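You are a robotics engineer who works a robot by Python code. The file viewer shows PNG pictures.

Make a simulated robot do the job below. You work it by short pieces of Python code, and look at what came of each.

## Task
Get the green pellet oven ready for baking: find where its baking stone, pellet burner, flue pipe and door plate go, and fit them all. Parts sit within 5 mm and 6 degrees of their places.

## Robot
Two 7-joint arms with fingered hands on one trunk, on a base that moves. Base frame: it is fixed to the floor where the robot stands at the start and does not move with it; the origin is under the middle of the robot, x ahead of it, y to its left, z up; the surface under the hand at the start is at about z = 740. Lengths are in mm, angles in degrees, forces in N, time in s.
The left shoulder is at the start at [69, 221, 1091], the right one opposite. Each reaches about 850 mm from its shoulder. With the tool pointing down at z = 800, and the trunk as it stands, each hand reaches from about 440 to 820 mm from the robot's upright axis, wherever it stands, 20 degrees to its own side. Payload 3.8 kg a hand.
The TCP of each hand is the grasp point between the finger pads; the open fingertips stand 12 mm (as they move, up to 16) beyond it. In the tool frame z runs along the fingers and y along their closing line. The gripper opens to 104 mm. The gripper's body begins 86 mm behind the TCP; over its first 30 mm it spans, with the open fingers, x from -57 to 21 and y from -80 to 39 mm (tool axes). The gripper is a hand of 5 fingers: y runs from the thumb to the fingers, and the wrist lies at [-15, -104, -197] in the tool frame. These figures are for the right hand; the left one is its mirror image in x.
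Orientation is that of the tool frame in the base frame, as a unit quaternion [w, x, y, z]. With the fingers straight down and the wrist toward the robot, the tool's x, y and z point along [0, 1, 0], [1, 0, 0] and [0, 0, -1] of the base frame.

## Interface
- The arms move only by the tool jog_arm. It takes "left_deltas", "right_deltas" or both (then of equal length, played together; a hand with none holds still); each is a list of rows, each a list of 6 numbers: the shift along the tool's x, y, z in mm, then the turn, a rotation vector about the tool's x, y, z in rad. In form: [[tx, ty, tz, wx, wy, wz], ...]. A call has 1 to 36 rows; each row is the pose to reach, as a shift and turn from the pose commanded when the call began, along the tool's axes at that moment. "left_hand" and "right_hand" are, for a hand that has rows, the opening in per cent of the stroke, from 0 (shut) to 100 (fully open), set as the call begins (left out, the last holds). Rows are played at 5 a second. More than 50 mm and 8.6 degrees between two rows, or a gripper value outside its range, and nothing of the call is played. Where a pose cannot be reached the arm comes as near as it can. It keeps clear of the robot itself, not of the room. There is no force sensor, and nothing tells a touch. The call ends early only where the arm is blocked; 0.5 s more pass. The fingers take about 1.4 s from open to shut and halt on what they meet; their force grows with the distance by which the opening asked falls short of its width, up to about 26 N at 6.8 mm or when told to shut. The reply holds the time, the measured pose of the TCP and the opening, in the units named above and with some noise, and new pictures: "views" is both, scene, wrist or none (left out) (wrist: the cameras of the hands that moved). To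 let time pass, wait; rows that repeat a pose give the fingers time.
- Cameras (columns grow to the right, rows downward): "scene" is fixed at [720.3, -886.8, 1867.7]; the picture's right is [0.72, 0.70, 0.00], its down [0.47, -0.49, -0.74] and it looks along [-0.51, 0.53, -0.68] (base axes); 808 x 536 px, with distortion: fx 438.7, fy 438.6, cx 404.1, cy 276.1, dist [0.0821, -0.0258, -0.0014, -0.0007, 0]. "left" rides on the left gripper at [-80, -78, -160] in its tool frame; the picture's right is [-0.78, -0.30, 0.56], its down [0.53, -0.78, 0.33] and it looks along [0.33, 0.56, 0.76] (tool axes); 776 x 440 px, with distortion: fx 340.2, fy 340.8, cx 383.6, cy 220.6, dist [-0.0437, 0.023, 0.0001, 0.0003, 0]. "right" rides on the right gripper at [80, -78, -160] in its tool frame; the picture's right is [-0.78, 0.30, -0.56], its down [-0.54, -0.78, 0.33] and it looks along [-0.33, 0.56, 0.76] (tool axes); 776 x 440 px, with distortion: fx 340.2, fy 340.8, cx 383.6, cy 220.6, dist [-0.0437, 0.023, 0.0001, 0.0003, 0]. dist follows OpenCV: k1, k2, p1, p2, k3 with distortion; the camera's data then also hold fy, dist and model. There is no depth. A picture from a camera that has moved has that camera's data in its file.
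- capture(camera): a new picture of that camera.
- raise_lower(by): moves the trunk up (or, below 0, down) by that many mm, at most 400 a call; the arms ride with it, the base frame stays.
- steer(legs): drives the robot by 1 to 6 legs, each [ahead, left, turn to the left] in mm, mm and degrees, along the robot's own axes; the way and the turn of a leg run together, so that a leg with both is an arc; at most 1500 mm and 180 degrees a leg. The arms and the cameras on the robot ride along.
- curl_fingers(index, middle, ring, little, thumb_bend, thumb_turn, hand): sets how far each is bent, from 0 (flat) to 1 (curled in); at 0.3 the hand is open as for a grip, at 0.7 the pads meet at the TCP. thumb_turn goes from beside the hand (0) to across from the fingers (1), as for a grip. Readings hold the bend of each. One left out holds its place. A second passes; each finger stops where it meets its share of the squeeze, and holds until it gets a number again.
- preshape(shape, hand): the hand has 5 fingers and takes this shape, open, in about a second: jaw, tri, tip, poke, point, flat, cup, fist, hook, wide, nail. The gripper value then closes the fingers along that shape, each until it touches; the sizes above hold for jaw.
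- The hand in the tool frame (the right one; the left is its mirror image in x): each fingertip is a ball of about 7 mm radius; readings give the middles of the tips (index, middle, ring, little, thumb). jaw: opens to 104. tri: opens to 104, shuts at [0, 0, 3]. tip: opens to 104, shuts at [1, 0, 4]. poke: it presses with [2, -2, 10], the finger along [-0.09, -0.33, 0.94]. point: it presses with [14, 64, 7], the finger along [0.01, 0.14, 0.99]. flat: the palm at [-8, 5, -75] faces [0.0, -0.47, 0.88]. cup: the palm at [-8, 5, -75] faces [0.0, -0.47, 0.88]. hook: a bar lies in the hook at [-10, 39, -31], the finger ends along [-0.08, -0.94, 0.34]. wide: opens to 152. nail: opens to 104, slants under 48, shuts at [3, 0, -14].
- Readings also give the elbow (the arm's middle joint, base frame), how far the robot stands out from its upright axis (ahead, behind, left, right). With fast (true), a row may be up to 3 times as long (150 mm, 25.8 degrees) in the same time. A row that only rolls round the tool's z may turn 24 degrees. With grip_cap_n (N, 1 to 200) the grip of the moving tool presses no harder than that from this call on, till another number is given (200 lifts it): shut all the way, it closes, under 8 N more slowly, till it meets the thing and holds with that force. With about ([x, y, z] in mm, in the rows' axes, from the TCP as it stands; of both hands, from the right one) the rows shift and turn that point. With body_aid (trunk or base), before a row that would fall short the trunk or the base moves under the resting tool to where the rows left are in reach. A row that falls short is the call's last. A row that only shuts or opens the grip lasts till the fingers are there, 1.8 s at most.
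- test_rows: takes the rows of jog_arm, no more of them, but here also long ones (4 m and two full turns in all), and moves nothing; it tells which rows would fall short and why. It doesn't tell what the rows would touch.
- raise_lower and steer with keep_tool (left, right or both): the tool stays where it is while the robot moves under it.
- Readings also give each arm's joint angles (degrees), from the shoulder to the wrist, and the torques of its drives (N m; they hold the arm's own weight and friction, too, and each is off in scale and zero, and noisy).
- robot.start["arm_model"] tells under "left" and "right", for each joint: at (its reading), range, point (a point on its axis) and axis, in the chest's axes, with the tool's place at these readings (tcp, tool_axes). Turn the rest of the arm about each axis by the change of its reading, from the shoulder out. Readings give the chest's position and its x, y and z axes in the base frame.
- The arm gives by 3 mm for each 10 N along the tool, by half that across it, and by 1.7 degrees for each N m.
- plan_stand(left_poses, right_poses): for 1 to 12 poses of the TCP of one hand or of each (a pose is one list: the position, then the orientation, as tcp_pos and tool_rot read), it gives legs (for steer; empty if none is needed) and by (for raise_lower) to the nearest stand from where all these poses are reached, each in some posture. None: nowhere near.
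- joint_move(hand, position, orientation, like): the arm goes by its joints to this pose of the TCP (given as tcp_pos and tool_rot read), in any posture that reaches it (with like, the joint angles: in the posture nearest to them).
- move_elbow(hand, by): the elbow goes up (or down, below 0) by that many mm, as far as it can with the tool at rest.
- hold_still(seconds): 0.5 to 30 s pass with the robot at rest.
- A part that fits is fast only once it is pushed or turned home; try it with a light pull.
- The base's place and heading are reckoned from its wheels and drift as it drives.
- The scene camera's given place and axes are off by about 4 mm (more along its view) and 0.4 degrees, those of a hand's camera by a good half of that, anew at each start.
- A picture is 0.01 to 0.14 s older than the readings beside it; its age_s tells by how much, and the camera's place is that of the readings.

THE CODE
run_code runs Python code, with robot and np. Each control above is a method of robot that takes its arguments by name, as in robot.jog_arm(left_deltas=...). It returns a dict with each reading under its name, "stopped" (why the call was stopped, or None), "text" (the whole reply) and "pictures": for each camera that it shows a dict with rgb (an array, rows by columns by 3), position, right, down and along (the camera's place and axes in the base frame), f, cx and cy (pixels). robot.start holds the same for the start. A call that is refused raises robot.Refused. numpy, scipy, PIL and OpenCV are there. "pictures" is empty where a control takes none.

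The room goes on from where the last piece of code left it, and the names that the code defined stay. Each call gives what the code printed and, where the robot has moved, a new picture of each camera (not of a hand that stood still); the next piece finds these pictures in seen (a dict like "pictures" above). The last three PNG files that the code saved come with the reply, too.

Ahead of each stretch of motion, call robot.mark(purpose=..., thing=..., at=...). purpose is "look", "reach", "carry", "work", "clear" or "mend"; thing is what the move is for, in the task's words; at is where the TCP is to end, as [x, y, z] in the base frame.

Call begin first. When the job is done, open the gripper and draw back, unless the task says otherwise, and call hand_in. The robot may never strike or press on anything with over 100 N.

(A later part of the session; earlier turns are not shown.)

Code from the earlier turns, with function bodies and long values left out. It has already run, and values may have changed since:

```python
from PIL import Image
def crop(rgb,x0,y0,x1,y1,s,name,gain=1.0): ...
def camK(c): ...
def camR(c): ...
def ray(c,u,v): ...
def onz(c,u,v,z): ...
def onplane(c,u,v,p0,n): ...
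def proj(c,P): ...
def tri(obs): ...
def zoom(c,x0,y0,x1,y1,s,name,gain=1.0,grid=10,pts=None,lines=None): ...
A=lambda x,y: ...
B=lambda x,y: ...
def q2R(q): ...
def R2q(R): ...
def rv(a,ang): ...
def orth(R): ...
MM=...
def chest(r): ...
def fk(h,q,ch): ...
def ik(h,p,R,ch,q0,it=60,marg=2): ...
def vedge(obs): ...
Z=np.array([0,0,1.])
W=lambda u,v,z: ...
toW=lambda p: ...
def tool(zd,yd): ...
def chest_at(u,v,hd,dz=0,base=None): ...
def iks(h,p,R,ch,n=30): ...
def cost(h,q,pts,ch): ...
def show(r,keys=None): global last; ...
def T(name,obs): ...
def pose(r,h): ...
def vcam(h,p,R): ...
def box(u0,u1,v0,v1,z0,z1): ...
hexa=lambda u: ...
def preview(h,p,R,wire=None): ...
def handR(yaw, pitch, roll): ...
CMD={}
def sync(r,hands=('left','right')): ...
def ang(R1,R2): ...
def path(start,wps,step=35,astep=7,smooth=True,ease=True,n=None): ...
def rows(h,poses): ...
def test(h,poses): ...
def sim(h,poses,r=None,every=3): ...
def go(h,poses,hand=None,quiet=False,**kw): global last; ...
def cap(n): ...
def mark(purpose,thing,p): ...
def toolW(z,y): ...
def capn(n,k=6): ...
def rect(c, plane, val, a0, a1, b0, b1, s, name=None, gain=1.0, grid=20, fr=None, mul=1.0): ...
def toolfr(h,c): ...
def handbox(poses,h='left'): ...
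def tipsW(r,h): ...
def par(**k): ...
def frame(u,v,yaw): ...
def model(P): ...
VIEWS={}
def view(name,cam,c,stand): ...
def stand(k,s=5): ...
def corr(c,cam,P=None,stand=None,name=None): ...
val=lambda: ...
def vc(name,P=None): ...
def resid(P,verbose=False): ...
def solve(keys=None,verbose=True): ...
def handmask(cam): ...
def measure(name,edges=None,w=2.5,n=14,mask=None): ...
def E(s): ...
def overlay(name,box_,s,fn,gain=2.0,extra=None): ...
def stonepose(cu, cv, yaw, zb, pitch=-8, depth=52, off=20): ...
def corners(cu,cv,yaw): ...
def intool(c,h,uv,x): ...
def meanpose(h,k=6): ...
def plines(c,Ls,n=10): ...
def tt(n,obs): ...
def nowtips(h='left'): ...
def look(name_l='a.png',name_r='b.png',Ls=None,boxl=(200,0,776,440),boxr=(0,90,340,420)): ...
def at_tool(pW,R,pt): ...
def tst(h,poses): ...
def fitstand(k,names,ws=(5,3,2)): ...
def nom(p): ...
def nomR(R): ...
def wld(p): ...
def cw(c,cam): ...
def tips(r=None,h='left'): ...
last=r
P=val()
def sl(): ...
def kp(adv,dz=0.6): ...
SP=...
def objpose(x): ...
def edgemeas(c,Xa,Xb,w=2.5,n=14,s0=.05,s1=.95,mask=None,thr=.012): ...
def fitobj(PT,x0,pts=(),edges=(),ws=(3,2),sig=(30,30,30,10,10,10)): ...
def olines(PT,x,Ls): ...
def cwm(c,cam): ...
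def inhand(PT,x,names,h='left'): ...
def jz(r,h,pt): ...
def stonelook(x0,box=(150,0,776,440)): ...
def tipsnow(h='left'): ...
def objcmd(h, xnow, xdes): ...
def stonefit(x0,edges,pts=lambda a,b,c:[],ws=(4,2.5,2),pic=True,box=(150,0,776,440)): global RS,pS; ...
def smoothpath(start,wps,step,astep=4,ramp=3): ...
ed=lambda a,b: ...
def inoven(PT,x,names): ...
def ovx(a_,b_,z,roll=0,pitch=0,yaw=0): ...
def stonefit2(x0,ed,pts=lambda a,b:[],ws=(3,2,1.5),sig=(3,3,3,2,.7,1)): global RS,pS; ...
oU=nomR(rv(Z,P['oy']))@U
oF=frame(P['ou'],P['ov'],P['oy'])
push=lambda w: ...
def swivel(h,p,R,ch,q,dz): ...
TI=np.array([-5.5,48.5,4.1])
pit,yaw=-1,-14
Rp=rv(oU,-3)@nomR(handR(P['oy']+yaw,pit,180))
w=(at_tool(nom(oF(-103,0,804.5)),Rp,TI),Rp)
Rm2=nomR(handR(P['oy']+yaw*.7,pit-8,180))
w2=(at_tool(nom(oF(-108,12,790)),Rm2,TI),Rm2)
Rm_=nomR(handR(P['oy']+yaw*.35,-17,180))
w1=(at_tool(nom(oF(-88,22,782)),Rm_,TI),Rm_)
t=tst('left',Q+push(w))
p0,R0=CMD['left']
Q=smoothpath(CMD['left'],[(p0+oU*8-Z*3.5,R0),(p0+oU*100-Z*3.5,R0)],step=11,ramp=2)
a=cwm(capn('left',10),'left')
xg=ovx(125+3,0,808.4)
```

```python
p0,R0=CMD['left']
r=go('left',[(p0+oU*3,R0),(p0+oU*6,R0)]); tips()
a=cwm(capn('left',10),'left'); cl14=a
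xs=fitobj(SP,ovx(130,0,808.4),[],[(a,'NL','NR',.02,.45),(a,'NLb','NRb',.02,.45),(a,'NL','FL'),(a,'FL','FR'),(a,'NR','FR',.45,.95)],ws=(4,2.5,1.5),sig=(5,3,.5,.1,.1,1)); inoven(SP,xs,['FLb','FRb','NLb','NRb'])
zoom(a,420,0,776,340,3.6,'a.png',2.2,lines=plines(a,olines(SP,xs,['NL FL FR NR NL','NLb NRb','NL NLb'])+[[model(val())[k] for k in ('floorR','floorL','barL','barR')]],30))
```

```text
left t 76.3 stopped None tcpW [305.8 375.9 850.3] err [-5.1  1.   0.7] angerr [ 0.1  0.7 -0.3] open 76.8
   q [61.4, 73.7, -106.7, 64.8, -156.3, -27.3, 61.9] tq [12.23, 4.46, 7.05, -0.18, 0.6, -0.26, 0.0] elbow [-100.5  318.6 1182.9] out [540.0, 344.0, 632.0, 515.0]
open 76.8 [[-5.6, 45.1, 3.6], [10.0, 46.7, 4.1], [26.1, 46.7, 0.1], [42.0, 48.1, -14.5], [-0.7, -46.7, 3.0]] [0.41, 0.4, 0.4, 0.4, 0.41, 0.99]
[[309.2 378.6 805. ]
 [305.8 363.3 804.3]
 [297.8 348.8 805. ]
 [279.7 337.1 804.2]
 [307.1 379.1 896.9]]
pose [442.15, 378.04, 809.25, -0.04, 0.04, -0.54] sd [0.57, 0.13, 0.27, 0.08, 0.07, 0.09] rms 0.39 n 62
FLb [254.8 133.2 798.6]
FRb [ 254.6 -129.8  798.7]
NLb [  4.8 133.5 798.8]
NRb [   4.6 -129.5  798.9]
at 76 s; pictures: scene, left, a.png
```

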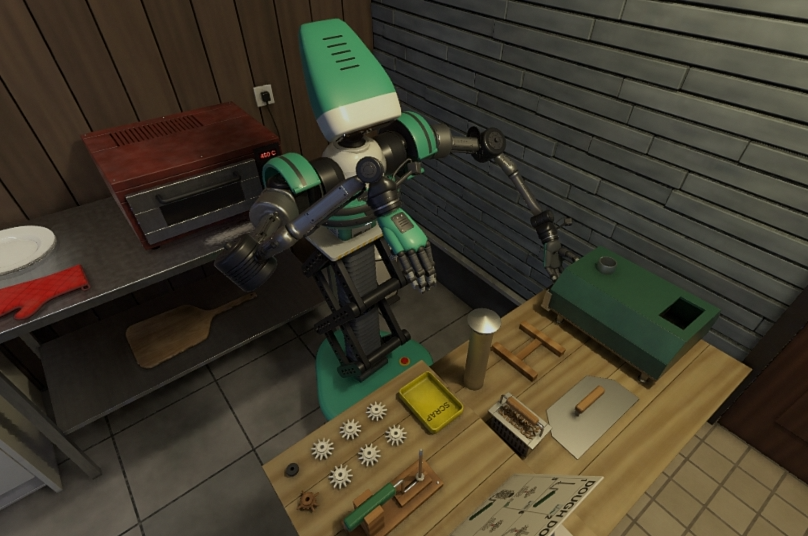

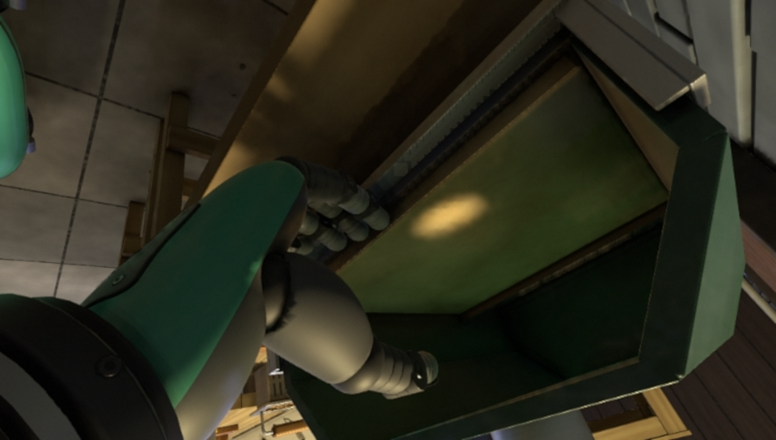

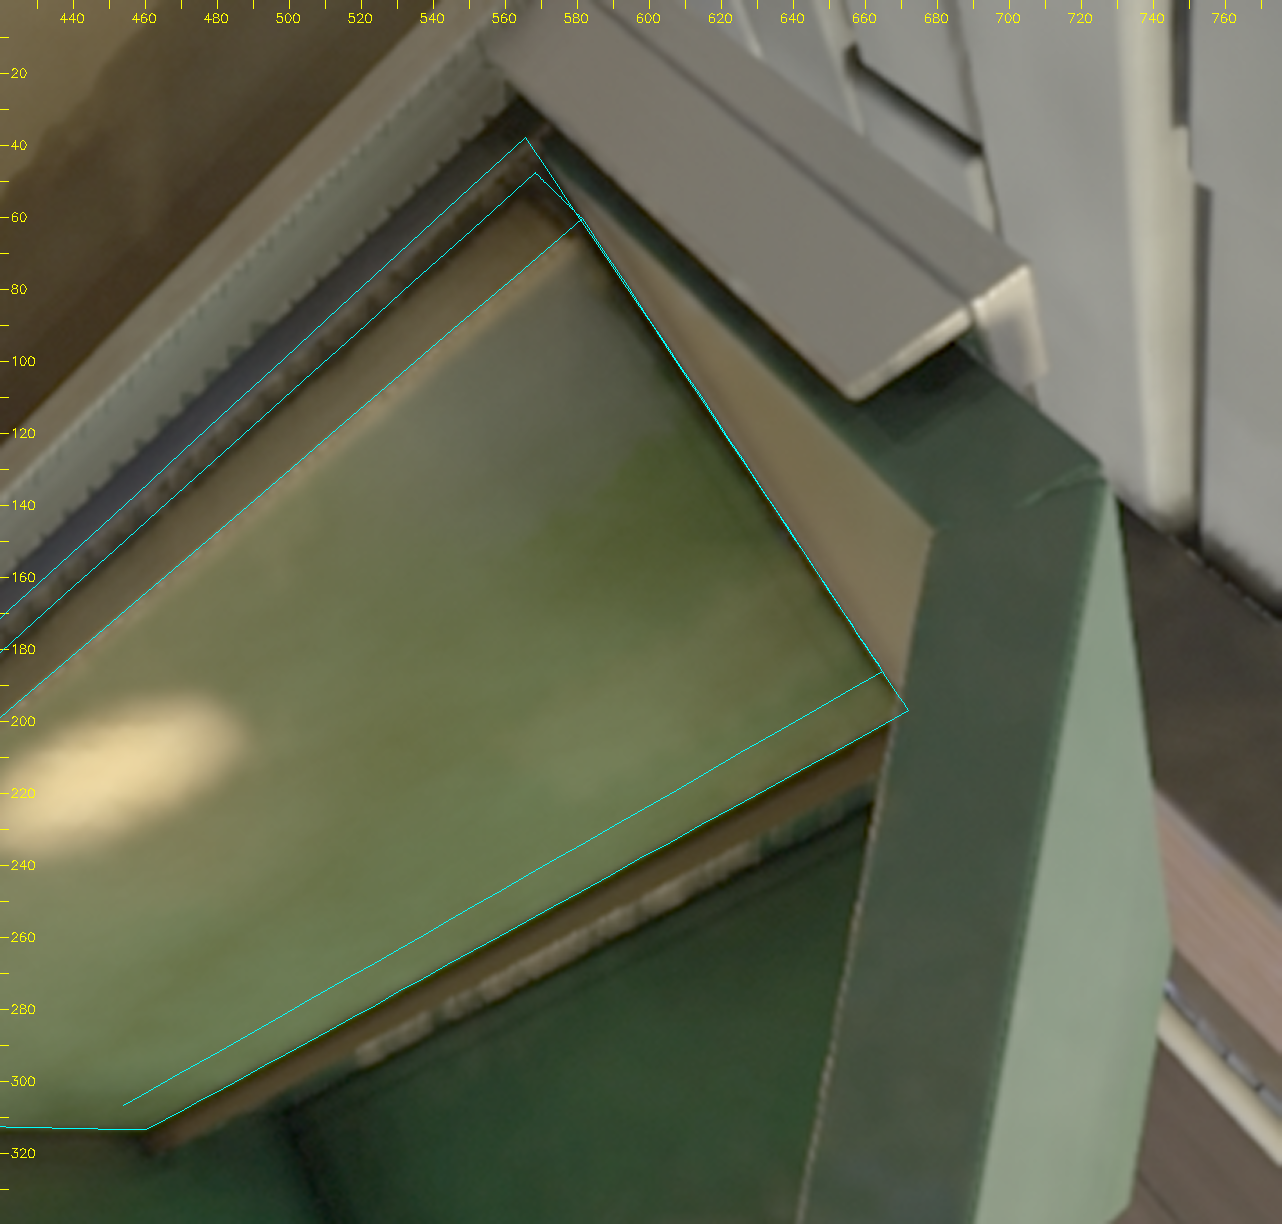

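```python
import time
print({k:round(v,2) for k,v in val().items()})
print(list(VIEWS.keys()))
print(last['text'])
print(robot.start['text'])
for h in MM: print(h, MM[h]['rng'])
```

```text
{'ou': 312.42, 'ov': 377.22, 'oy': -0.47, 'w': 146.39, 'rw': 94.0, 'zr': 930.46, 'ze': 869.34, 'L': 381.02, 'zf': 797.44, 'wi': 134.88, 'zei': 867.67, 'lf': 12.58, 'lw': 150.75, 'zl': 790.65, 'zlb': 782.08, 'gf': 8.84, 'gi': 135.96, 'go': 152.67, 'zg': 855.15, 'h0': 287.06, 'h1': 355.4, 'hw': 59.88, 'cu': 79.81, 'cv': -0.01, 'zc': 959.3, 'cr': 26.0, 'bar': 253.48, 'su': 382.03, 'sv': 67.83, 'sy': 2.22, 'sa': 125.01, 'sb': 131.64, 'sz': 776.14, 'st': 10.67, 'du': 685.6, 'dv': 38.88, 'dy': -0.63, 'dw': 144.45, 'dr': 94.68, 'dh1': 78.77, 'dh': 136.28, 'dz': 743.96, 'zt': 739.09, 'tu': 231.74, 'ty': -0.56, 'bu': 539.89, 'bv': -178.27, 'by': 3.23, 'ba': 69.97, 'bb': 43.17, 'bz': 820.2, 'left_t0': 0.48, 'left_r0': 0.18, 'left_t1': 1.47, 'left_r1': -0.11, 'left_t2': 0.87, 'left_r2': -0.17, 'right_t0': 2.38, 'right_r0': 0.15, 'right_t1': 3.1, 'right_r1': -0.16, 'right_t2': -0.09, 'right_r2': -0.01, 'scene_t0': 1.24, 'scene_r0': 0.16, 'scene_t1': -4.91, 'scene_r1': -0.06, 'scene_t2': 0.28, 'scene_r2': 0.22, 'st0_x': 0.13, 'st0_y': 0.56, 'st0_h': 0.0, 'st1_x': 0.0, 'st1_y': -0.0, 'st1_h': -0.0, 'l0_t0': 0.1, 'l0_r0': -0.03, 'l0_t1': 0.12, 'l0_r1': 0.08, 'l0_t2': -0.13, 'l0_r2': -0.01, 'r0_t0': -0.16, 'r0_r0': -0.02, 'r0_t1': -0.08, 'r0_r1': 0.0, 'r0_t2': 0.32, 'r0_r2': 0.02, 'l1_t0': 0.28, 'l1_r0': -0.09, 'l1_t1': -0.05, 'l1_r1': 0.03, 'l1_t2': 0.05, 'l1_r2': -0.03, 'r1_t0': -0.0, 'r1_r0': 0.01, 'r1_t1': 0.08, 'r1_r1': -0.03, 'r1_t2': -0.17, 'r1_r2': -0.03, 'l2_t0': -0.09, 'l2_r0': -0.07, 'l2_t1': 0.46, 'l2_r1': -0.06, 'l2_t2': 0.11, 'l2_r2': 0.05, 'l3_t0': -0.24, 'l3_r0': 0.04, 'l3_t1': 0.39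, 'l3_r1': -0.0, 'l3_t2': -0.14, 'l3_r2': -0.04, 'l4_t0': -0.01, 'l4_r0': 0.11, 'l4_t1': -0.67, 'l4_r1': 0.01, 'l4_t2': 0.18, 'l4_r2': -0.01, 'l5_t0': 0.23, 'l5_r0': -0.05, 'l5_t1': 0.47, 'l5_r1': -0.02, 'l5_t2': 0.14, 'l5_r2': -0.01, 'st2_x': -1.1, 'st2_y': 0.47, 'st2_h': 0.07, 'l8_t0': 0.18, 'l8_r0': 0.04, 'l8_t1': -0.19, 'l8_r1': 0.05, 'l8_t2': -0.19, 'l8_r2': 0.0, 'r8_t0': 0.26, 'r8_r0': 0.03, 'r8_t1': 0.12, 'r8_r1': 0.0, 'r8_t2': -0.15, 'r8_r2': 0.01, 'l9_t0': -0.43, 'l9_r0': 0.08, 'l9_t1': -0.46, 'l9_r1': -0.1, 'l9_t2': -0.01, 'l9_r2': 0.01, 'l11_t0': -0.05, 'l11_r0': -0.09, 'l11_t1': 0.19, 'l11_r1': 0.02, 'l11_t2': -0.13, 'l11_r2': -0.04}
['s', 'l0', 'r0', 'l1', 'r1', 'l2', 'l3', 'l4', 'l5', 'l8', 'r8', 'l9', 'l11']
t: 76.3
left_tcp_pos: [351.1, 334.0, 850.3]
left_tool_rot: [-0.383, 0.407, -0.571, 0.602]
left_opening: 76.8
left_shape: jaw
left_bend: [0.41, 0.4, 0.4, 0.4, 0.41, 0.99]
left_fingertips: [[-5.6, 45.1, 3.6], [10.0, 46.7, 4.1], [26.1, 46.7, 0.1], [42.0, 48.1, -14.5], [-0.7, -46.7, 3.0]]
left_joint angles: [61.4, 73.7, -106.7, 64.8, -156.3, -27.3, 61.9]
left_joint torques: [12.23, 4.46, 7.05, -0.18, 0.6, -0.26, 0.0]
left_elbow: [-59.2, 328.8, 1182.9]
right_tcp_pos: [238.8, -369.3, 1247.2]
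right_tool_rot: [0.001, 0.73, 0.684, 0.0]
right_opening: 103.6
right_shape: jaw
right_bend: [0.3, 0.3, 0.3, 0.3, 0.3, 0.97]
right_fingertips: [[5.9, 57.8, 2.9], [-11.1, 59.4, 3.4], [-28.5, 58.2, -0.7], [-42.7, 56.9, -18.7], [-0.7, -58.8, 1.7]]
right_joint angles: [92.4, 52.3, -53.5, 114.2, -108.3, 103.3, -127.5]
right_joint torques: [17.81, -0.39, 6.59, -0.39, -0.3, -0.52, -0.16]
right_elbow: [-14.1, -603.6, 1262.8]
left joints allow a turn about the tool's z of: [10.0, -40.0]
trunk travel left (down, up): [-318.0, 138.0]
robot x, y, heading: [-208.1, -151.5, -4.2]
stands out: [540.0, 344.0, 632.0, 515.0]
chest position: [-223.9, -152.4, 1249.2]
chest axes: [[0.9965, -0.067, -0.05], [0.0671, 0.9977, 0.0], [0.0499, -0.0033, 0.9988]]
t: 0.0
left_tcp_pos: [563.0, 229.8, 1071.2]
left_tool_rot: [0.001, 0.707, 0.707, -0.001]
left_opening: 103.7
left_shape: jaw
left_bend: [0.3, 0.3, 0.3, 0.3, 0.3, 0.97]
left_fingertips: [[-5.7, 58.2, 3.3], [11.0, 59.3, 3.8], [27.8, 59.7, -0.1], [42.6, 56.3, -19.1], [0.6, -58.8, 2.0]]
left_joint angles: [78.6, 38.8, -27.0, 104.4, 49.5, -110.9, 32.2]
left_joint torques: [14.0, 2.32, 4.88, 2.52, -0.37, 0.69, 0.04]
left_elbow: [295.3, 395.2, 1023.8]
right_tcp_pos: [461.9, -184.7, 1098.8]
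right_tool_rot: [0.0, 0.707, 0.707, 0.0]
right_opening: 103.8
right_shape: jaw
right_bend: [0.3, 0.3, 0.3, 0.3, 0.3, 0.97]
right_fingertips: [[5.9, 57.8, 2.9], [-11.1, 59.4, 3.4], [-28.5, 58.2, -0.7], [-42.7, 56.9, -18.7], [-0.7, -58.8, 1.7]]
right_joint angles: [93.0, 50.8, -40.5, 122.0, -108.6, 112.6, -124.8]
right_joint torques: [16.15, 0.76, 5.54, -0.2, -0.26, -0.53, -0.13]
right_elbow: [267.1, -433.8, 1086.1]
trunk travel left (down, up): [-175.0, 281.0]
robot x, y, heading: [-0.5, 0.9, 0.1]
stands out: [638.0, 341.0, 473.0, 513.0]
chest position: [29.8, -0.1, 1099.1]
chest axes: [[0.9785, 0.0, -0.2062], [0.0, 1.0, 0.0], [0.2062, 0.0, 0.9785]]
left [[ -66.  170.]
 [ -23.  147.]
 [-147.  147.]
 [   2.  144.]
 [-164.  164.]
 [-115.  115.]
 [-172.  172.]]
right [[ -66.  170.]
 [ -23.  147.]
 [-147.  147.]
 [   2.  144.]
 [-164.  164.]
 [-115.  115.]
 [-172.  172.]]
at 76 s; pictures: none, as the robot has not moved
```

```python
cs12=capn('scene',6); cr12=capn('right',6); cl12=capn('left',6)
zoom(cs12,0,0,808,536,2,'a.png',1.3)
zoom(cr12,0,0,776,440,2,'b.png',1.5)
zoom(cl12,0,0,776,440,2,'c.png',1.5)
```

```text
(c, x0, y0, x1, y1, s, name, gain=1.0, grid=10, pts=None, lines=None)
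at 76 s; pictures: a.png, b.png, c.png
```

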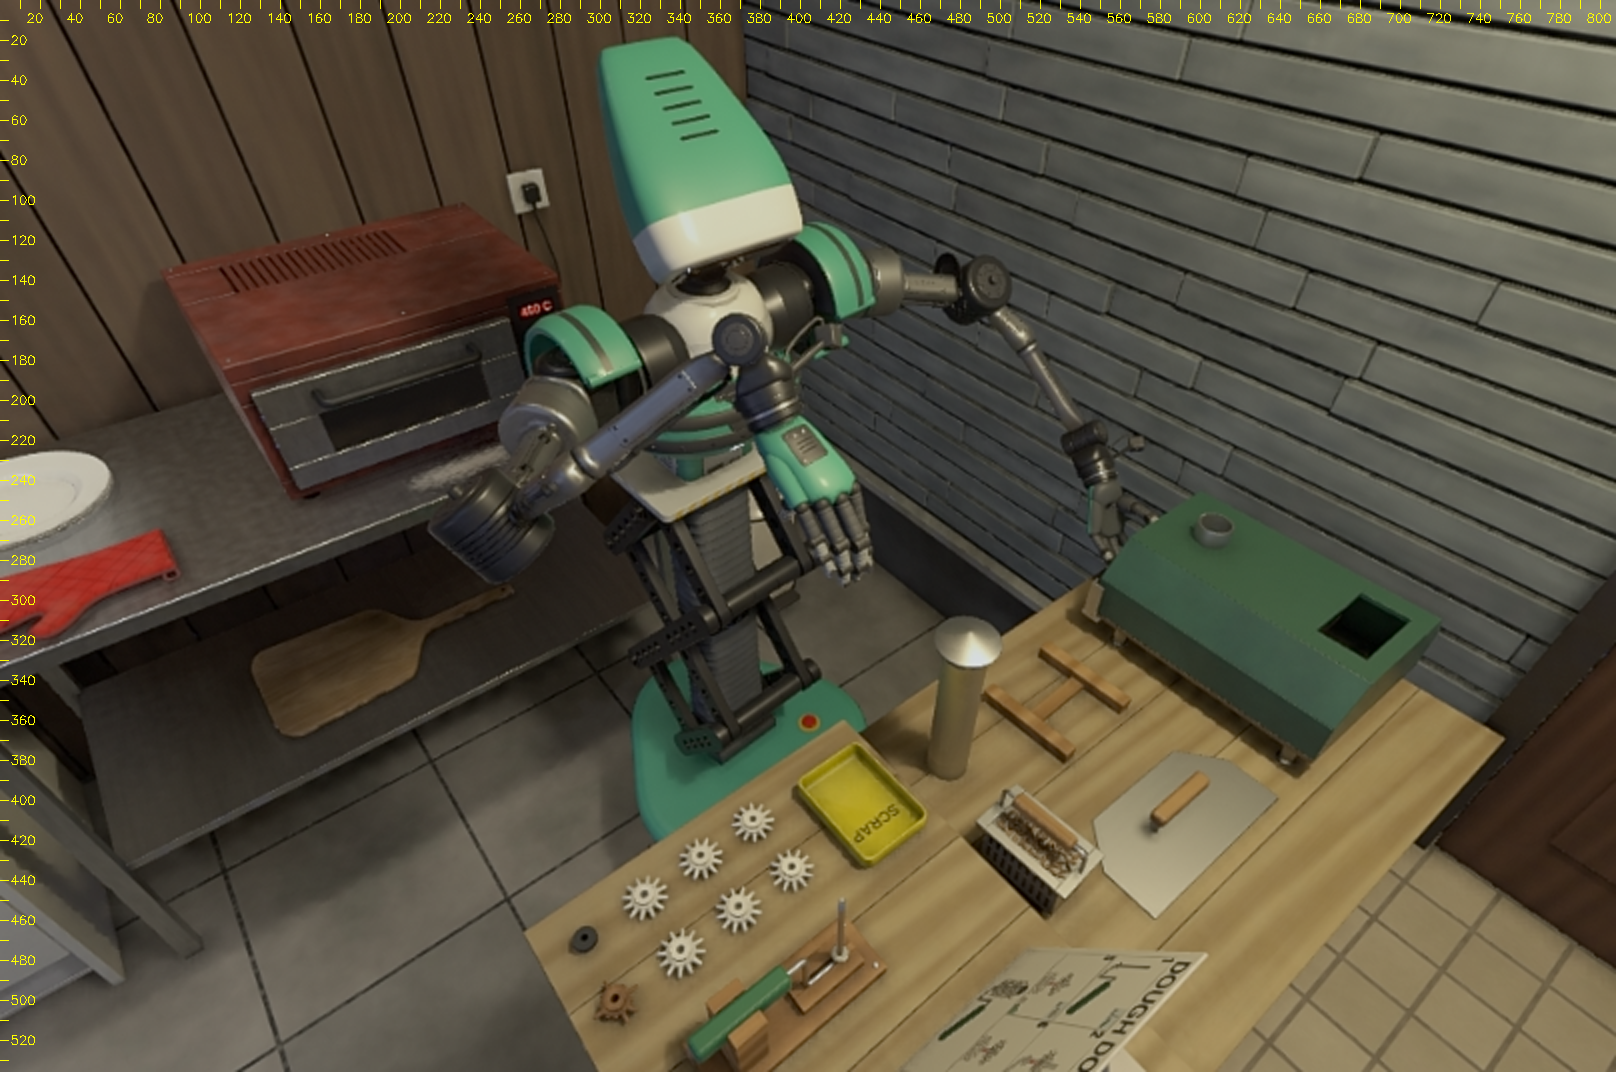

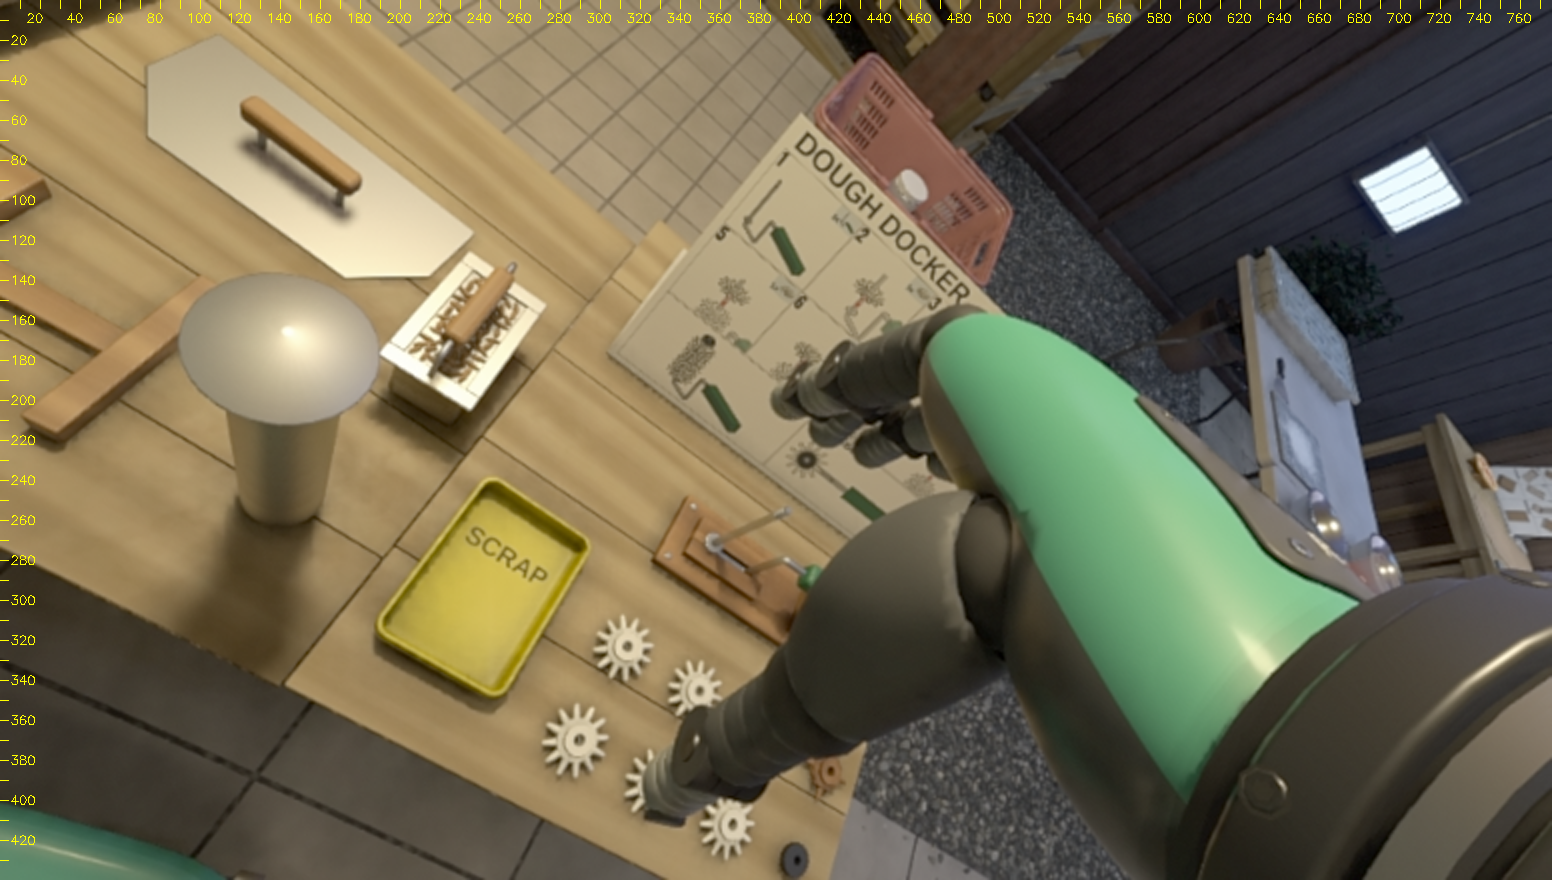

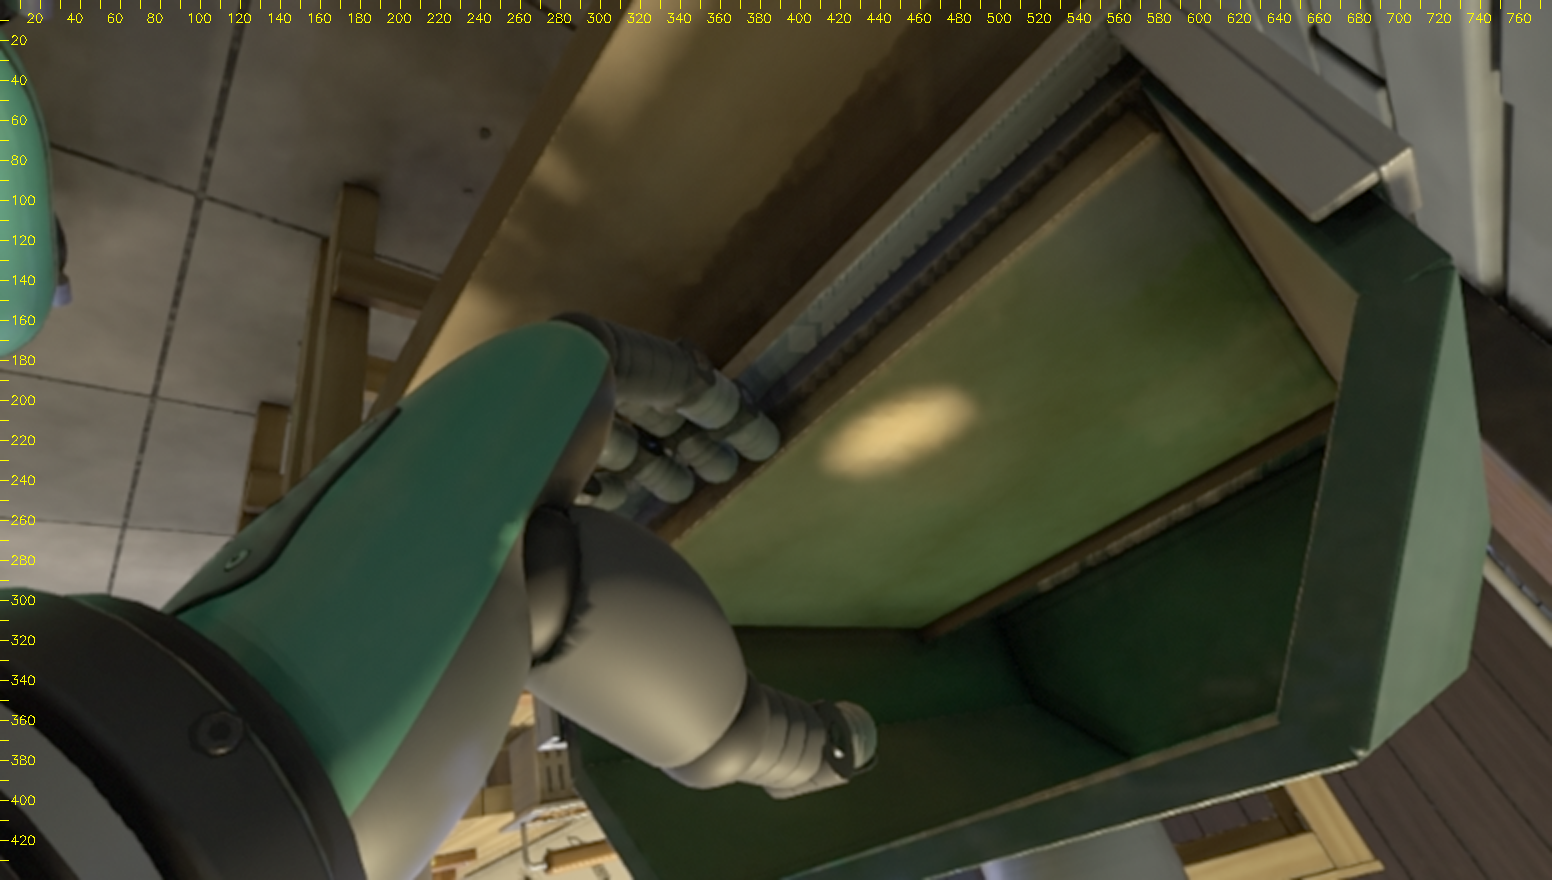

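```python
def crop(c,Pw,rad,s,gain=1.3,lines=None,pts=None):
    uv=proj(c,Pw)[0]; d=np.linalg.norm(Pw-c['position']); r=int(rad*c['f']/((Pw-c['position'])@c['along'])*1.15)
    H,Wd=c['rgb'].shape[:2]; x0=max(0,int(uv[0])-r);x1=min(Wd,int(uv[0])+r);y0=max(0,int(uv[1])-r);y1=min(H,int(uv[1])+r)
    if x1-x0<5 or y1-y0<5: return np.zeros((s,s,3),np.uint8)
    zoom(c,x0,y0,x1,y1,s/(2*r),'_t.png',gain,lines=lines,pts=pts); im=np.array(Image.open('_t.png'))[:s,:s]; out=np.zeros((s,s,3),np.uint8); out[:im.shape[0],:im.shape[1]]=im; return out
import os
B=W(540,-178,810)
ims=[crop(vc(n),B,95,750,1.0) for n in ('s','r0','r1','r8')]
os.remove('_t.png')
Image.fromarray(np.hstack(ims[:2])).save('a.png'); Image.fromarray(np.hstack(ims[2:])).save('b.png')
ims=[crop(vc(n),B,95,750,1.0) for n in ('l0','l1')]; os.remove('_t.png')
Image.fromarray(np.hstack(ims)).save('c.png')
for n in VIEWS: c=vc(n); print(n,toW(c['position']),proj(c,B), np.linalg.norm(B-c['position']))
```

```text
s [ 825.2 -784.9 1871.1] [[518.5 420.3]] 1255.2563540248184
l0 [ 460.3  211.1 1229.4] [[2031.4  -70.3]] 577.6305778420951
r0 [ 392.3  -57.2 1257.7] [[308.6 310.4]] 486.603350585749
l1 [ 274.6  188.1 1375.8] [[841.5  64.4]] 724.2883264736819
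r1 [ 209.   -80.6 1404.9] [[319.7 233.2]] 687.6785668200722
l2 [ 16.8 289.1 933.5] [[187.3 132.3]] 712.1802197908219
l3 [ 23.2 196.9 789.4] [[376.2 325.9]] 638.8101012380829
l4 [ 64.4 155.6 880.1] [[374.8 468.4]] 585.1231299722516
l5 [ 12.8 152.5 826.9] [[350.5 336.5]] 622.4603924851205
l8 [ 12.3 155.4 831.3] [[338.6 322.3]] 624.5159648270189
r8 [ 201.4 -261.6 1406.4] [[233.2 166. ]] 690.8684714561213
l9 [  6.1 153.6 742.5] [[272.5 215.8]] 632.1438302382968
l11 [-114.5  479.7  801.2] [[257.1 305.4]] 927.9300348543736
at 76 s; pictures: a.png, b.png, c.png
```

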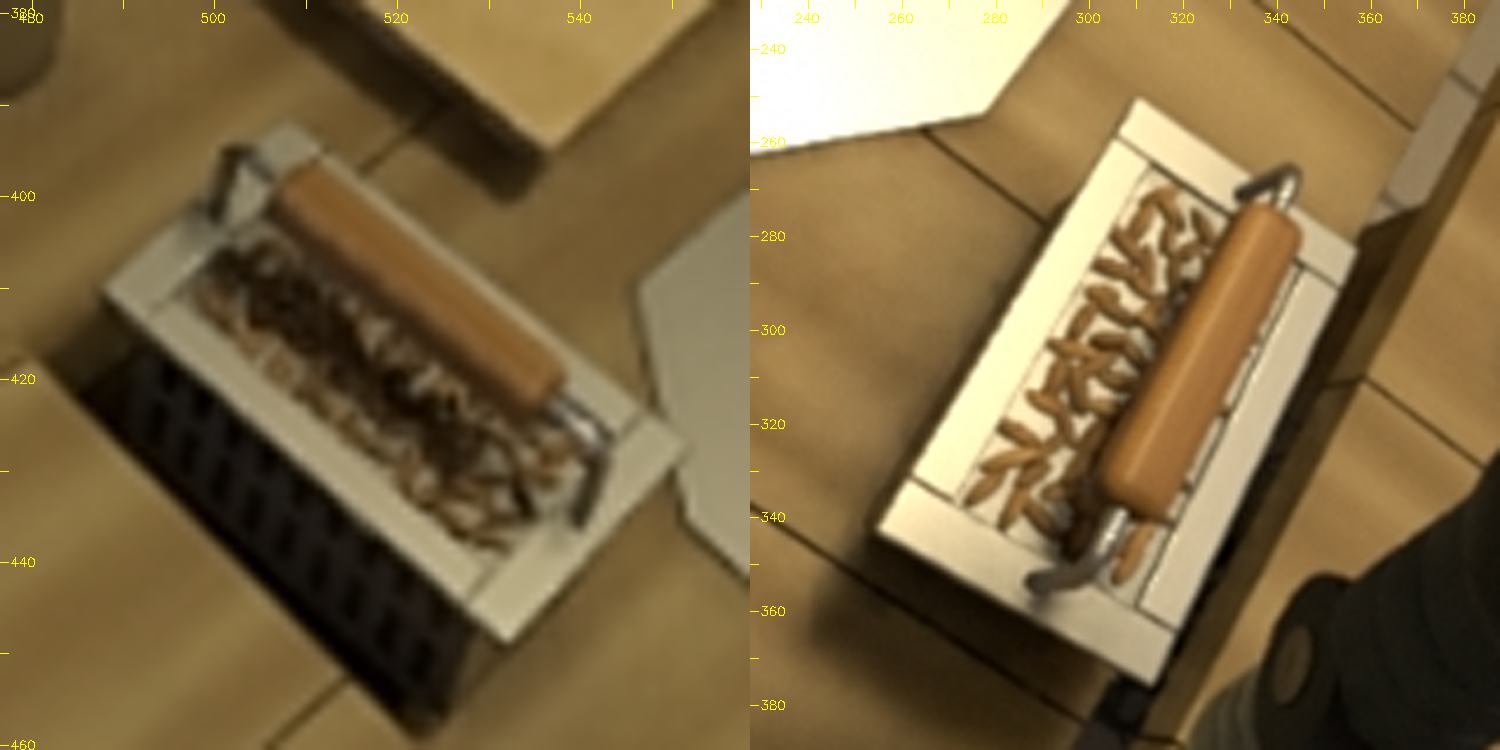

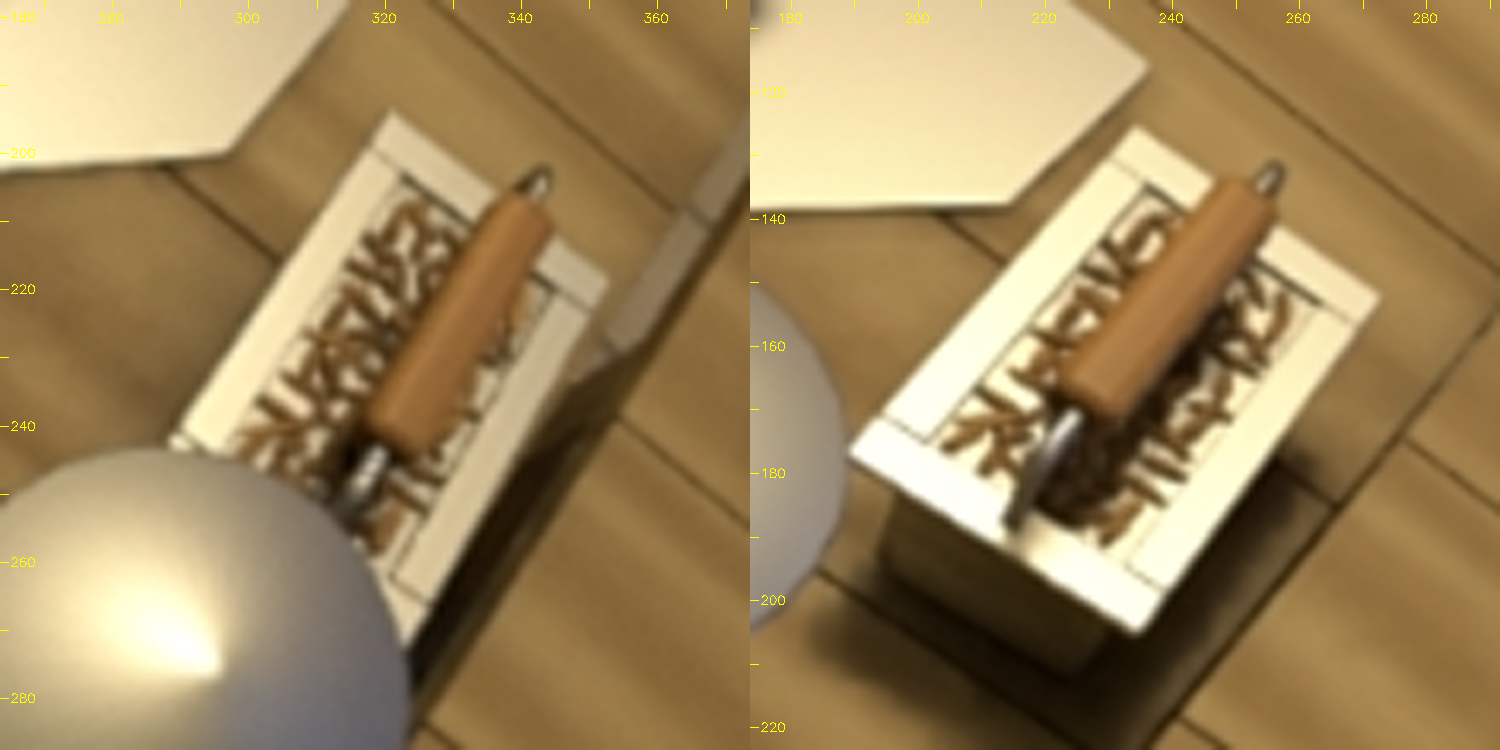

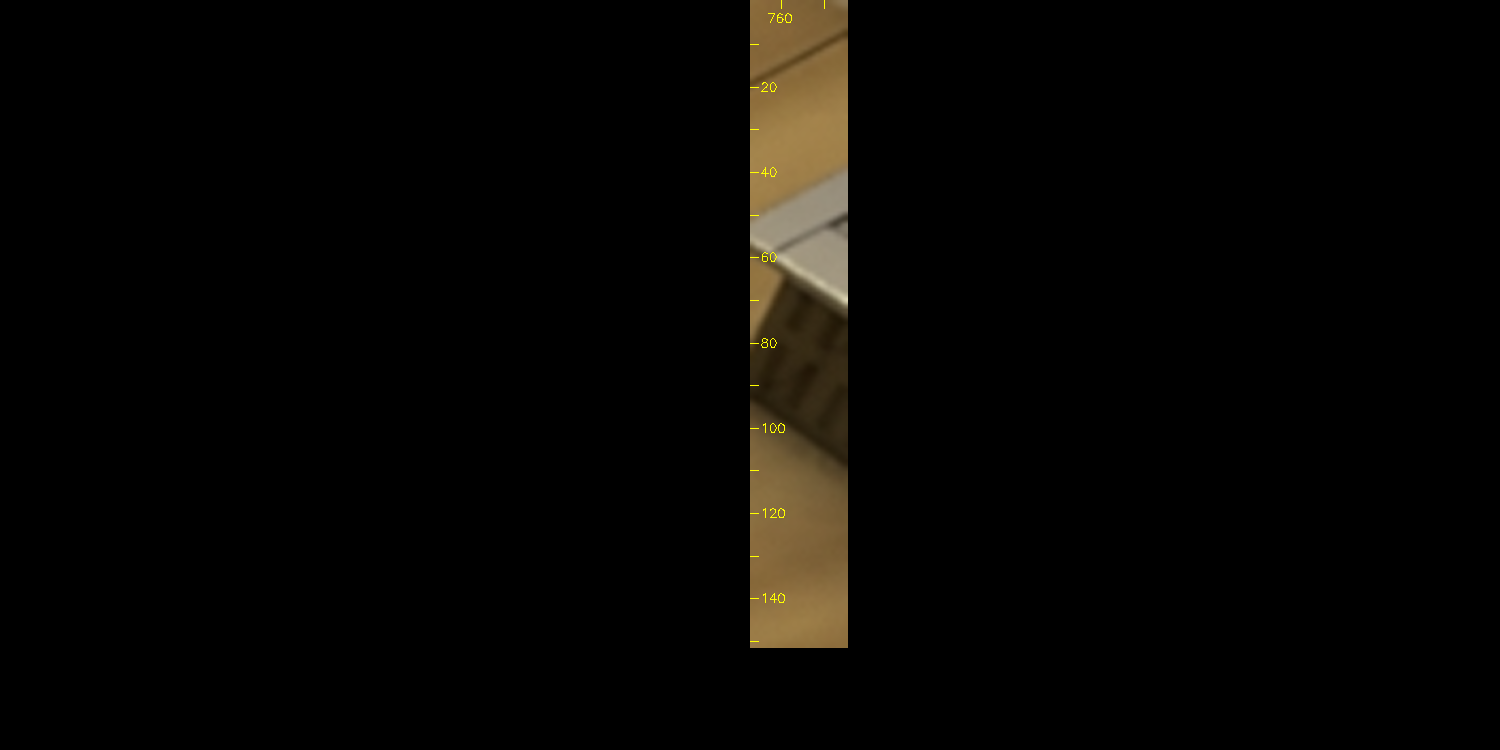

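```python
cS,c0,c1,c8=[vc(n) for n in ('s','r0','r1','r8')]
for nm,obs in dict(near=[(cS,502.5,395.5),(c0,302,350),(c8,221.5,176),(c1,316.5,249)],far=[(cS,542,426.5),(c0,343.5,266.5),(c8,256,132.3),(c1,343.5,204)]).items():
    p,e=tri(obs); print(nm,toW(p),e)
ims=[crop(vc(n),B,110,750,1.5) for n in ('l2','l3','l4','l5','l8','l9')]; os.remove('_t.png')
Image.fromarray(np.hstack(ims[:2])).save('a.png'); Image.fromarray(np.hstack(ims[2:4])).save('b.png'); Image.fromarray(np.hstack(ims[4:])).save('c.png')
```

```text
near [ 482.5 -182.5  859.7] [1.9, 0.6, 1.1, 1.4]
far [ 598.5 -174.5  858.4] [1.2, 1.0, 0.7, 1.5]
at 76 s; pictures: a.png, b.png, c.png
```

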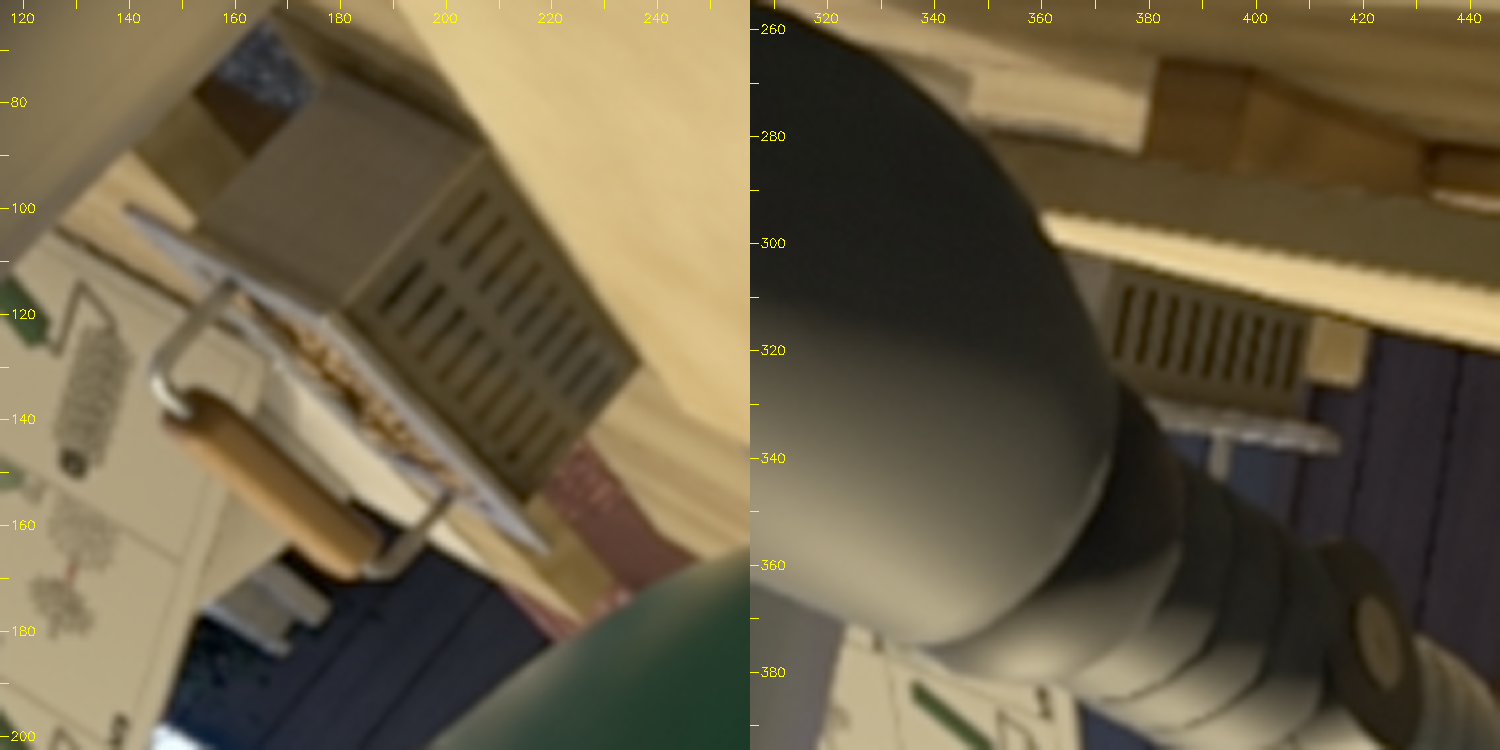

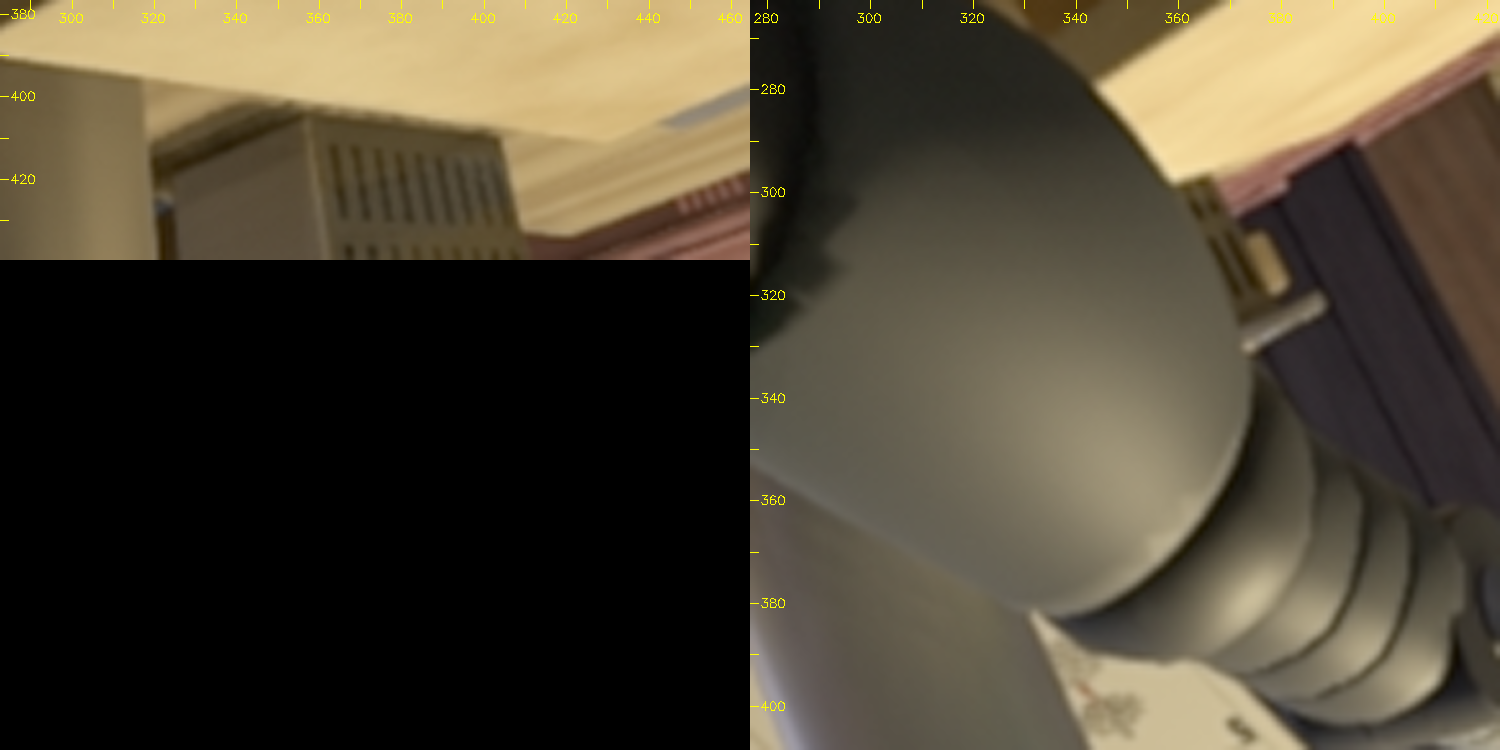

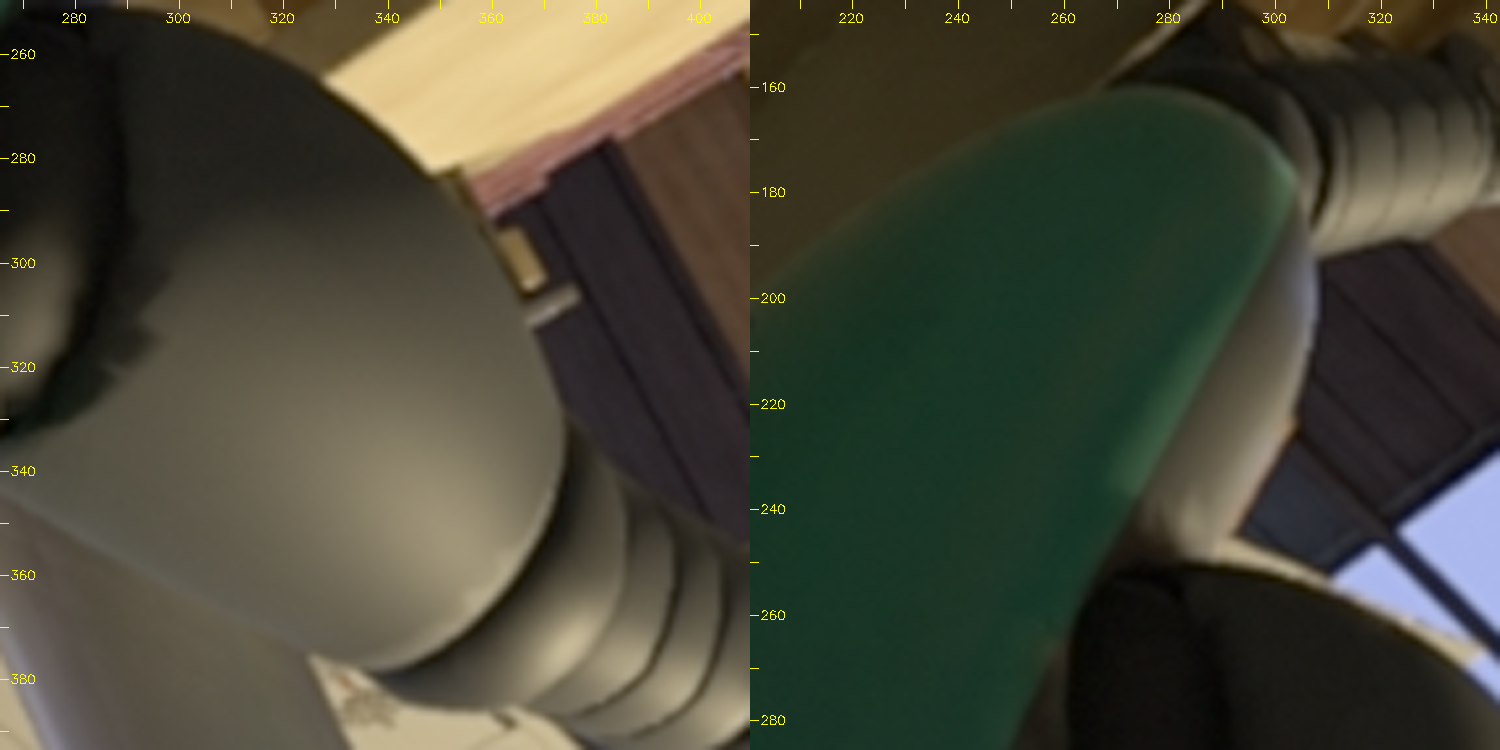

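```python
def burnerPT(a=70,b=43.2,ba=56.5,bb=30.5,h=80,hz=39,hl=44,hw=10,ht=9,wa=62):
    # origin: middle of the flange's top
    P={}
    for s,n in ((-1,'R'),(1,'L')):
        for t,e in ((-1,'N'),(1,'F')):
            P['f'+e+n]=(t*a,s*b,0); P['t'+e+n]=(t*ba,s*bb,-2); P['b'+e+n]=(t*ba,s*bb,-h)
            P['h'+e+n]=(t*hl,s*hw,hz); P['H'+e+n]=(t*hl,0,hz+s*ht)
    for t,e in ((-1,'N'),(1,'F')): P['w'+e]=(t*wa,0,hz); P['W'+e]=(t*wa,0,0)
    P['c']=(0,0,hz); P['b']=(0,0,-h); P['o']=(0,0,0)
    return P
BL=['fNR fNL fFL fFR fNR','bNR bNL bFL bFR bNR','tNR bNR','tNL bNL','tFL bFL','tFR bFR','WN wN wF WF','hNR hFR','hNL hFL','HNR HFR','HNL HFL']
BP=burnerPT(); P=val(); xb=np.array([P['bu'],P['bv'],P['bz'],0,0,P['by']])
ims=[crop(vc(n),B,100,750,1.5,lines=plines(vc(n),olines(BP,xb,BL))) for n in ('l2','s','r0','r8')]; os.remove('_t.png')
Image.fromarray(np.hstack(ims[:2])).save('a.png'); Image.fromarray(np.hstack(ims[2:4])).save('b.png')
```

```text
at 76 s; pictures: a.png, b.png
```

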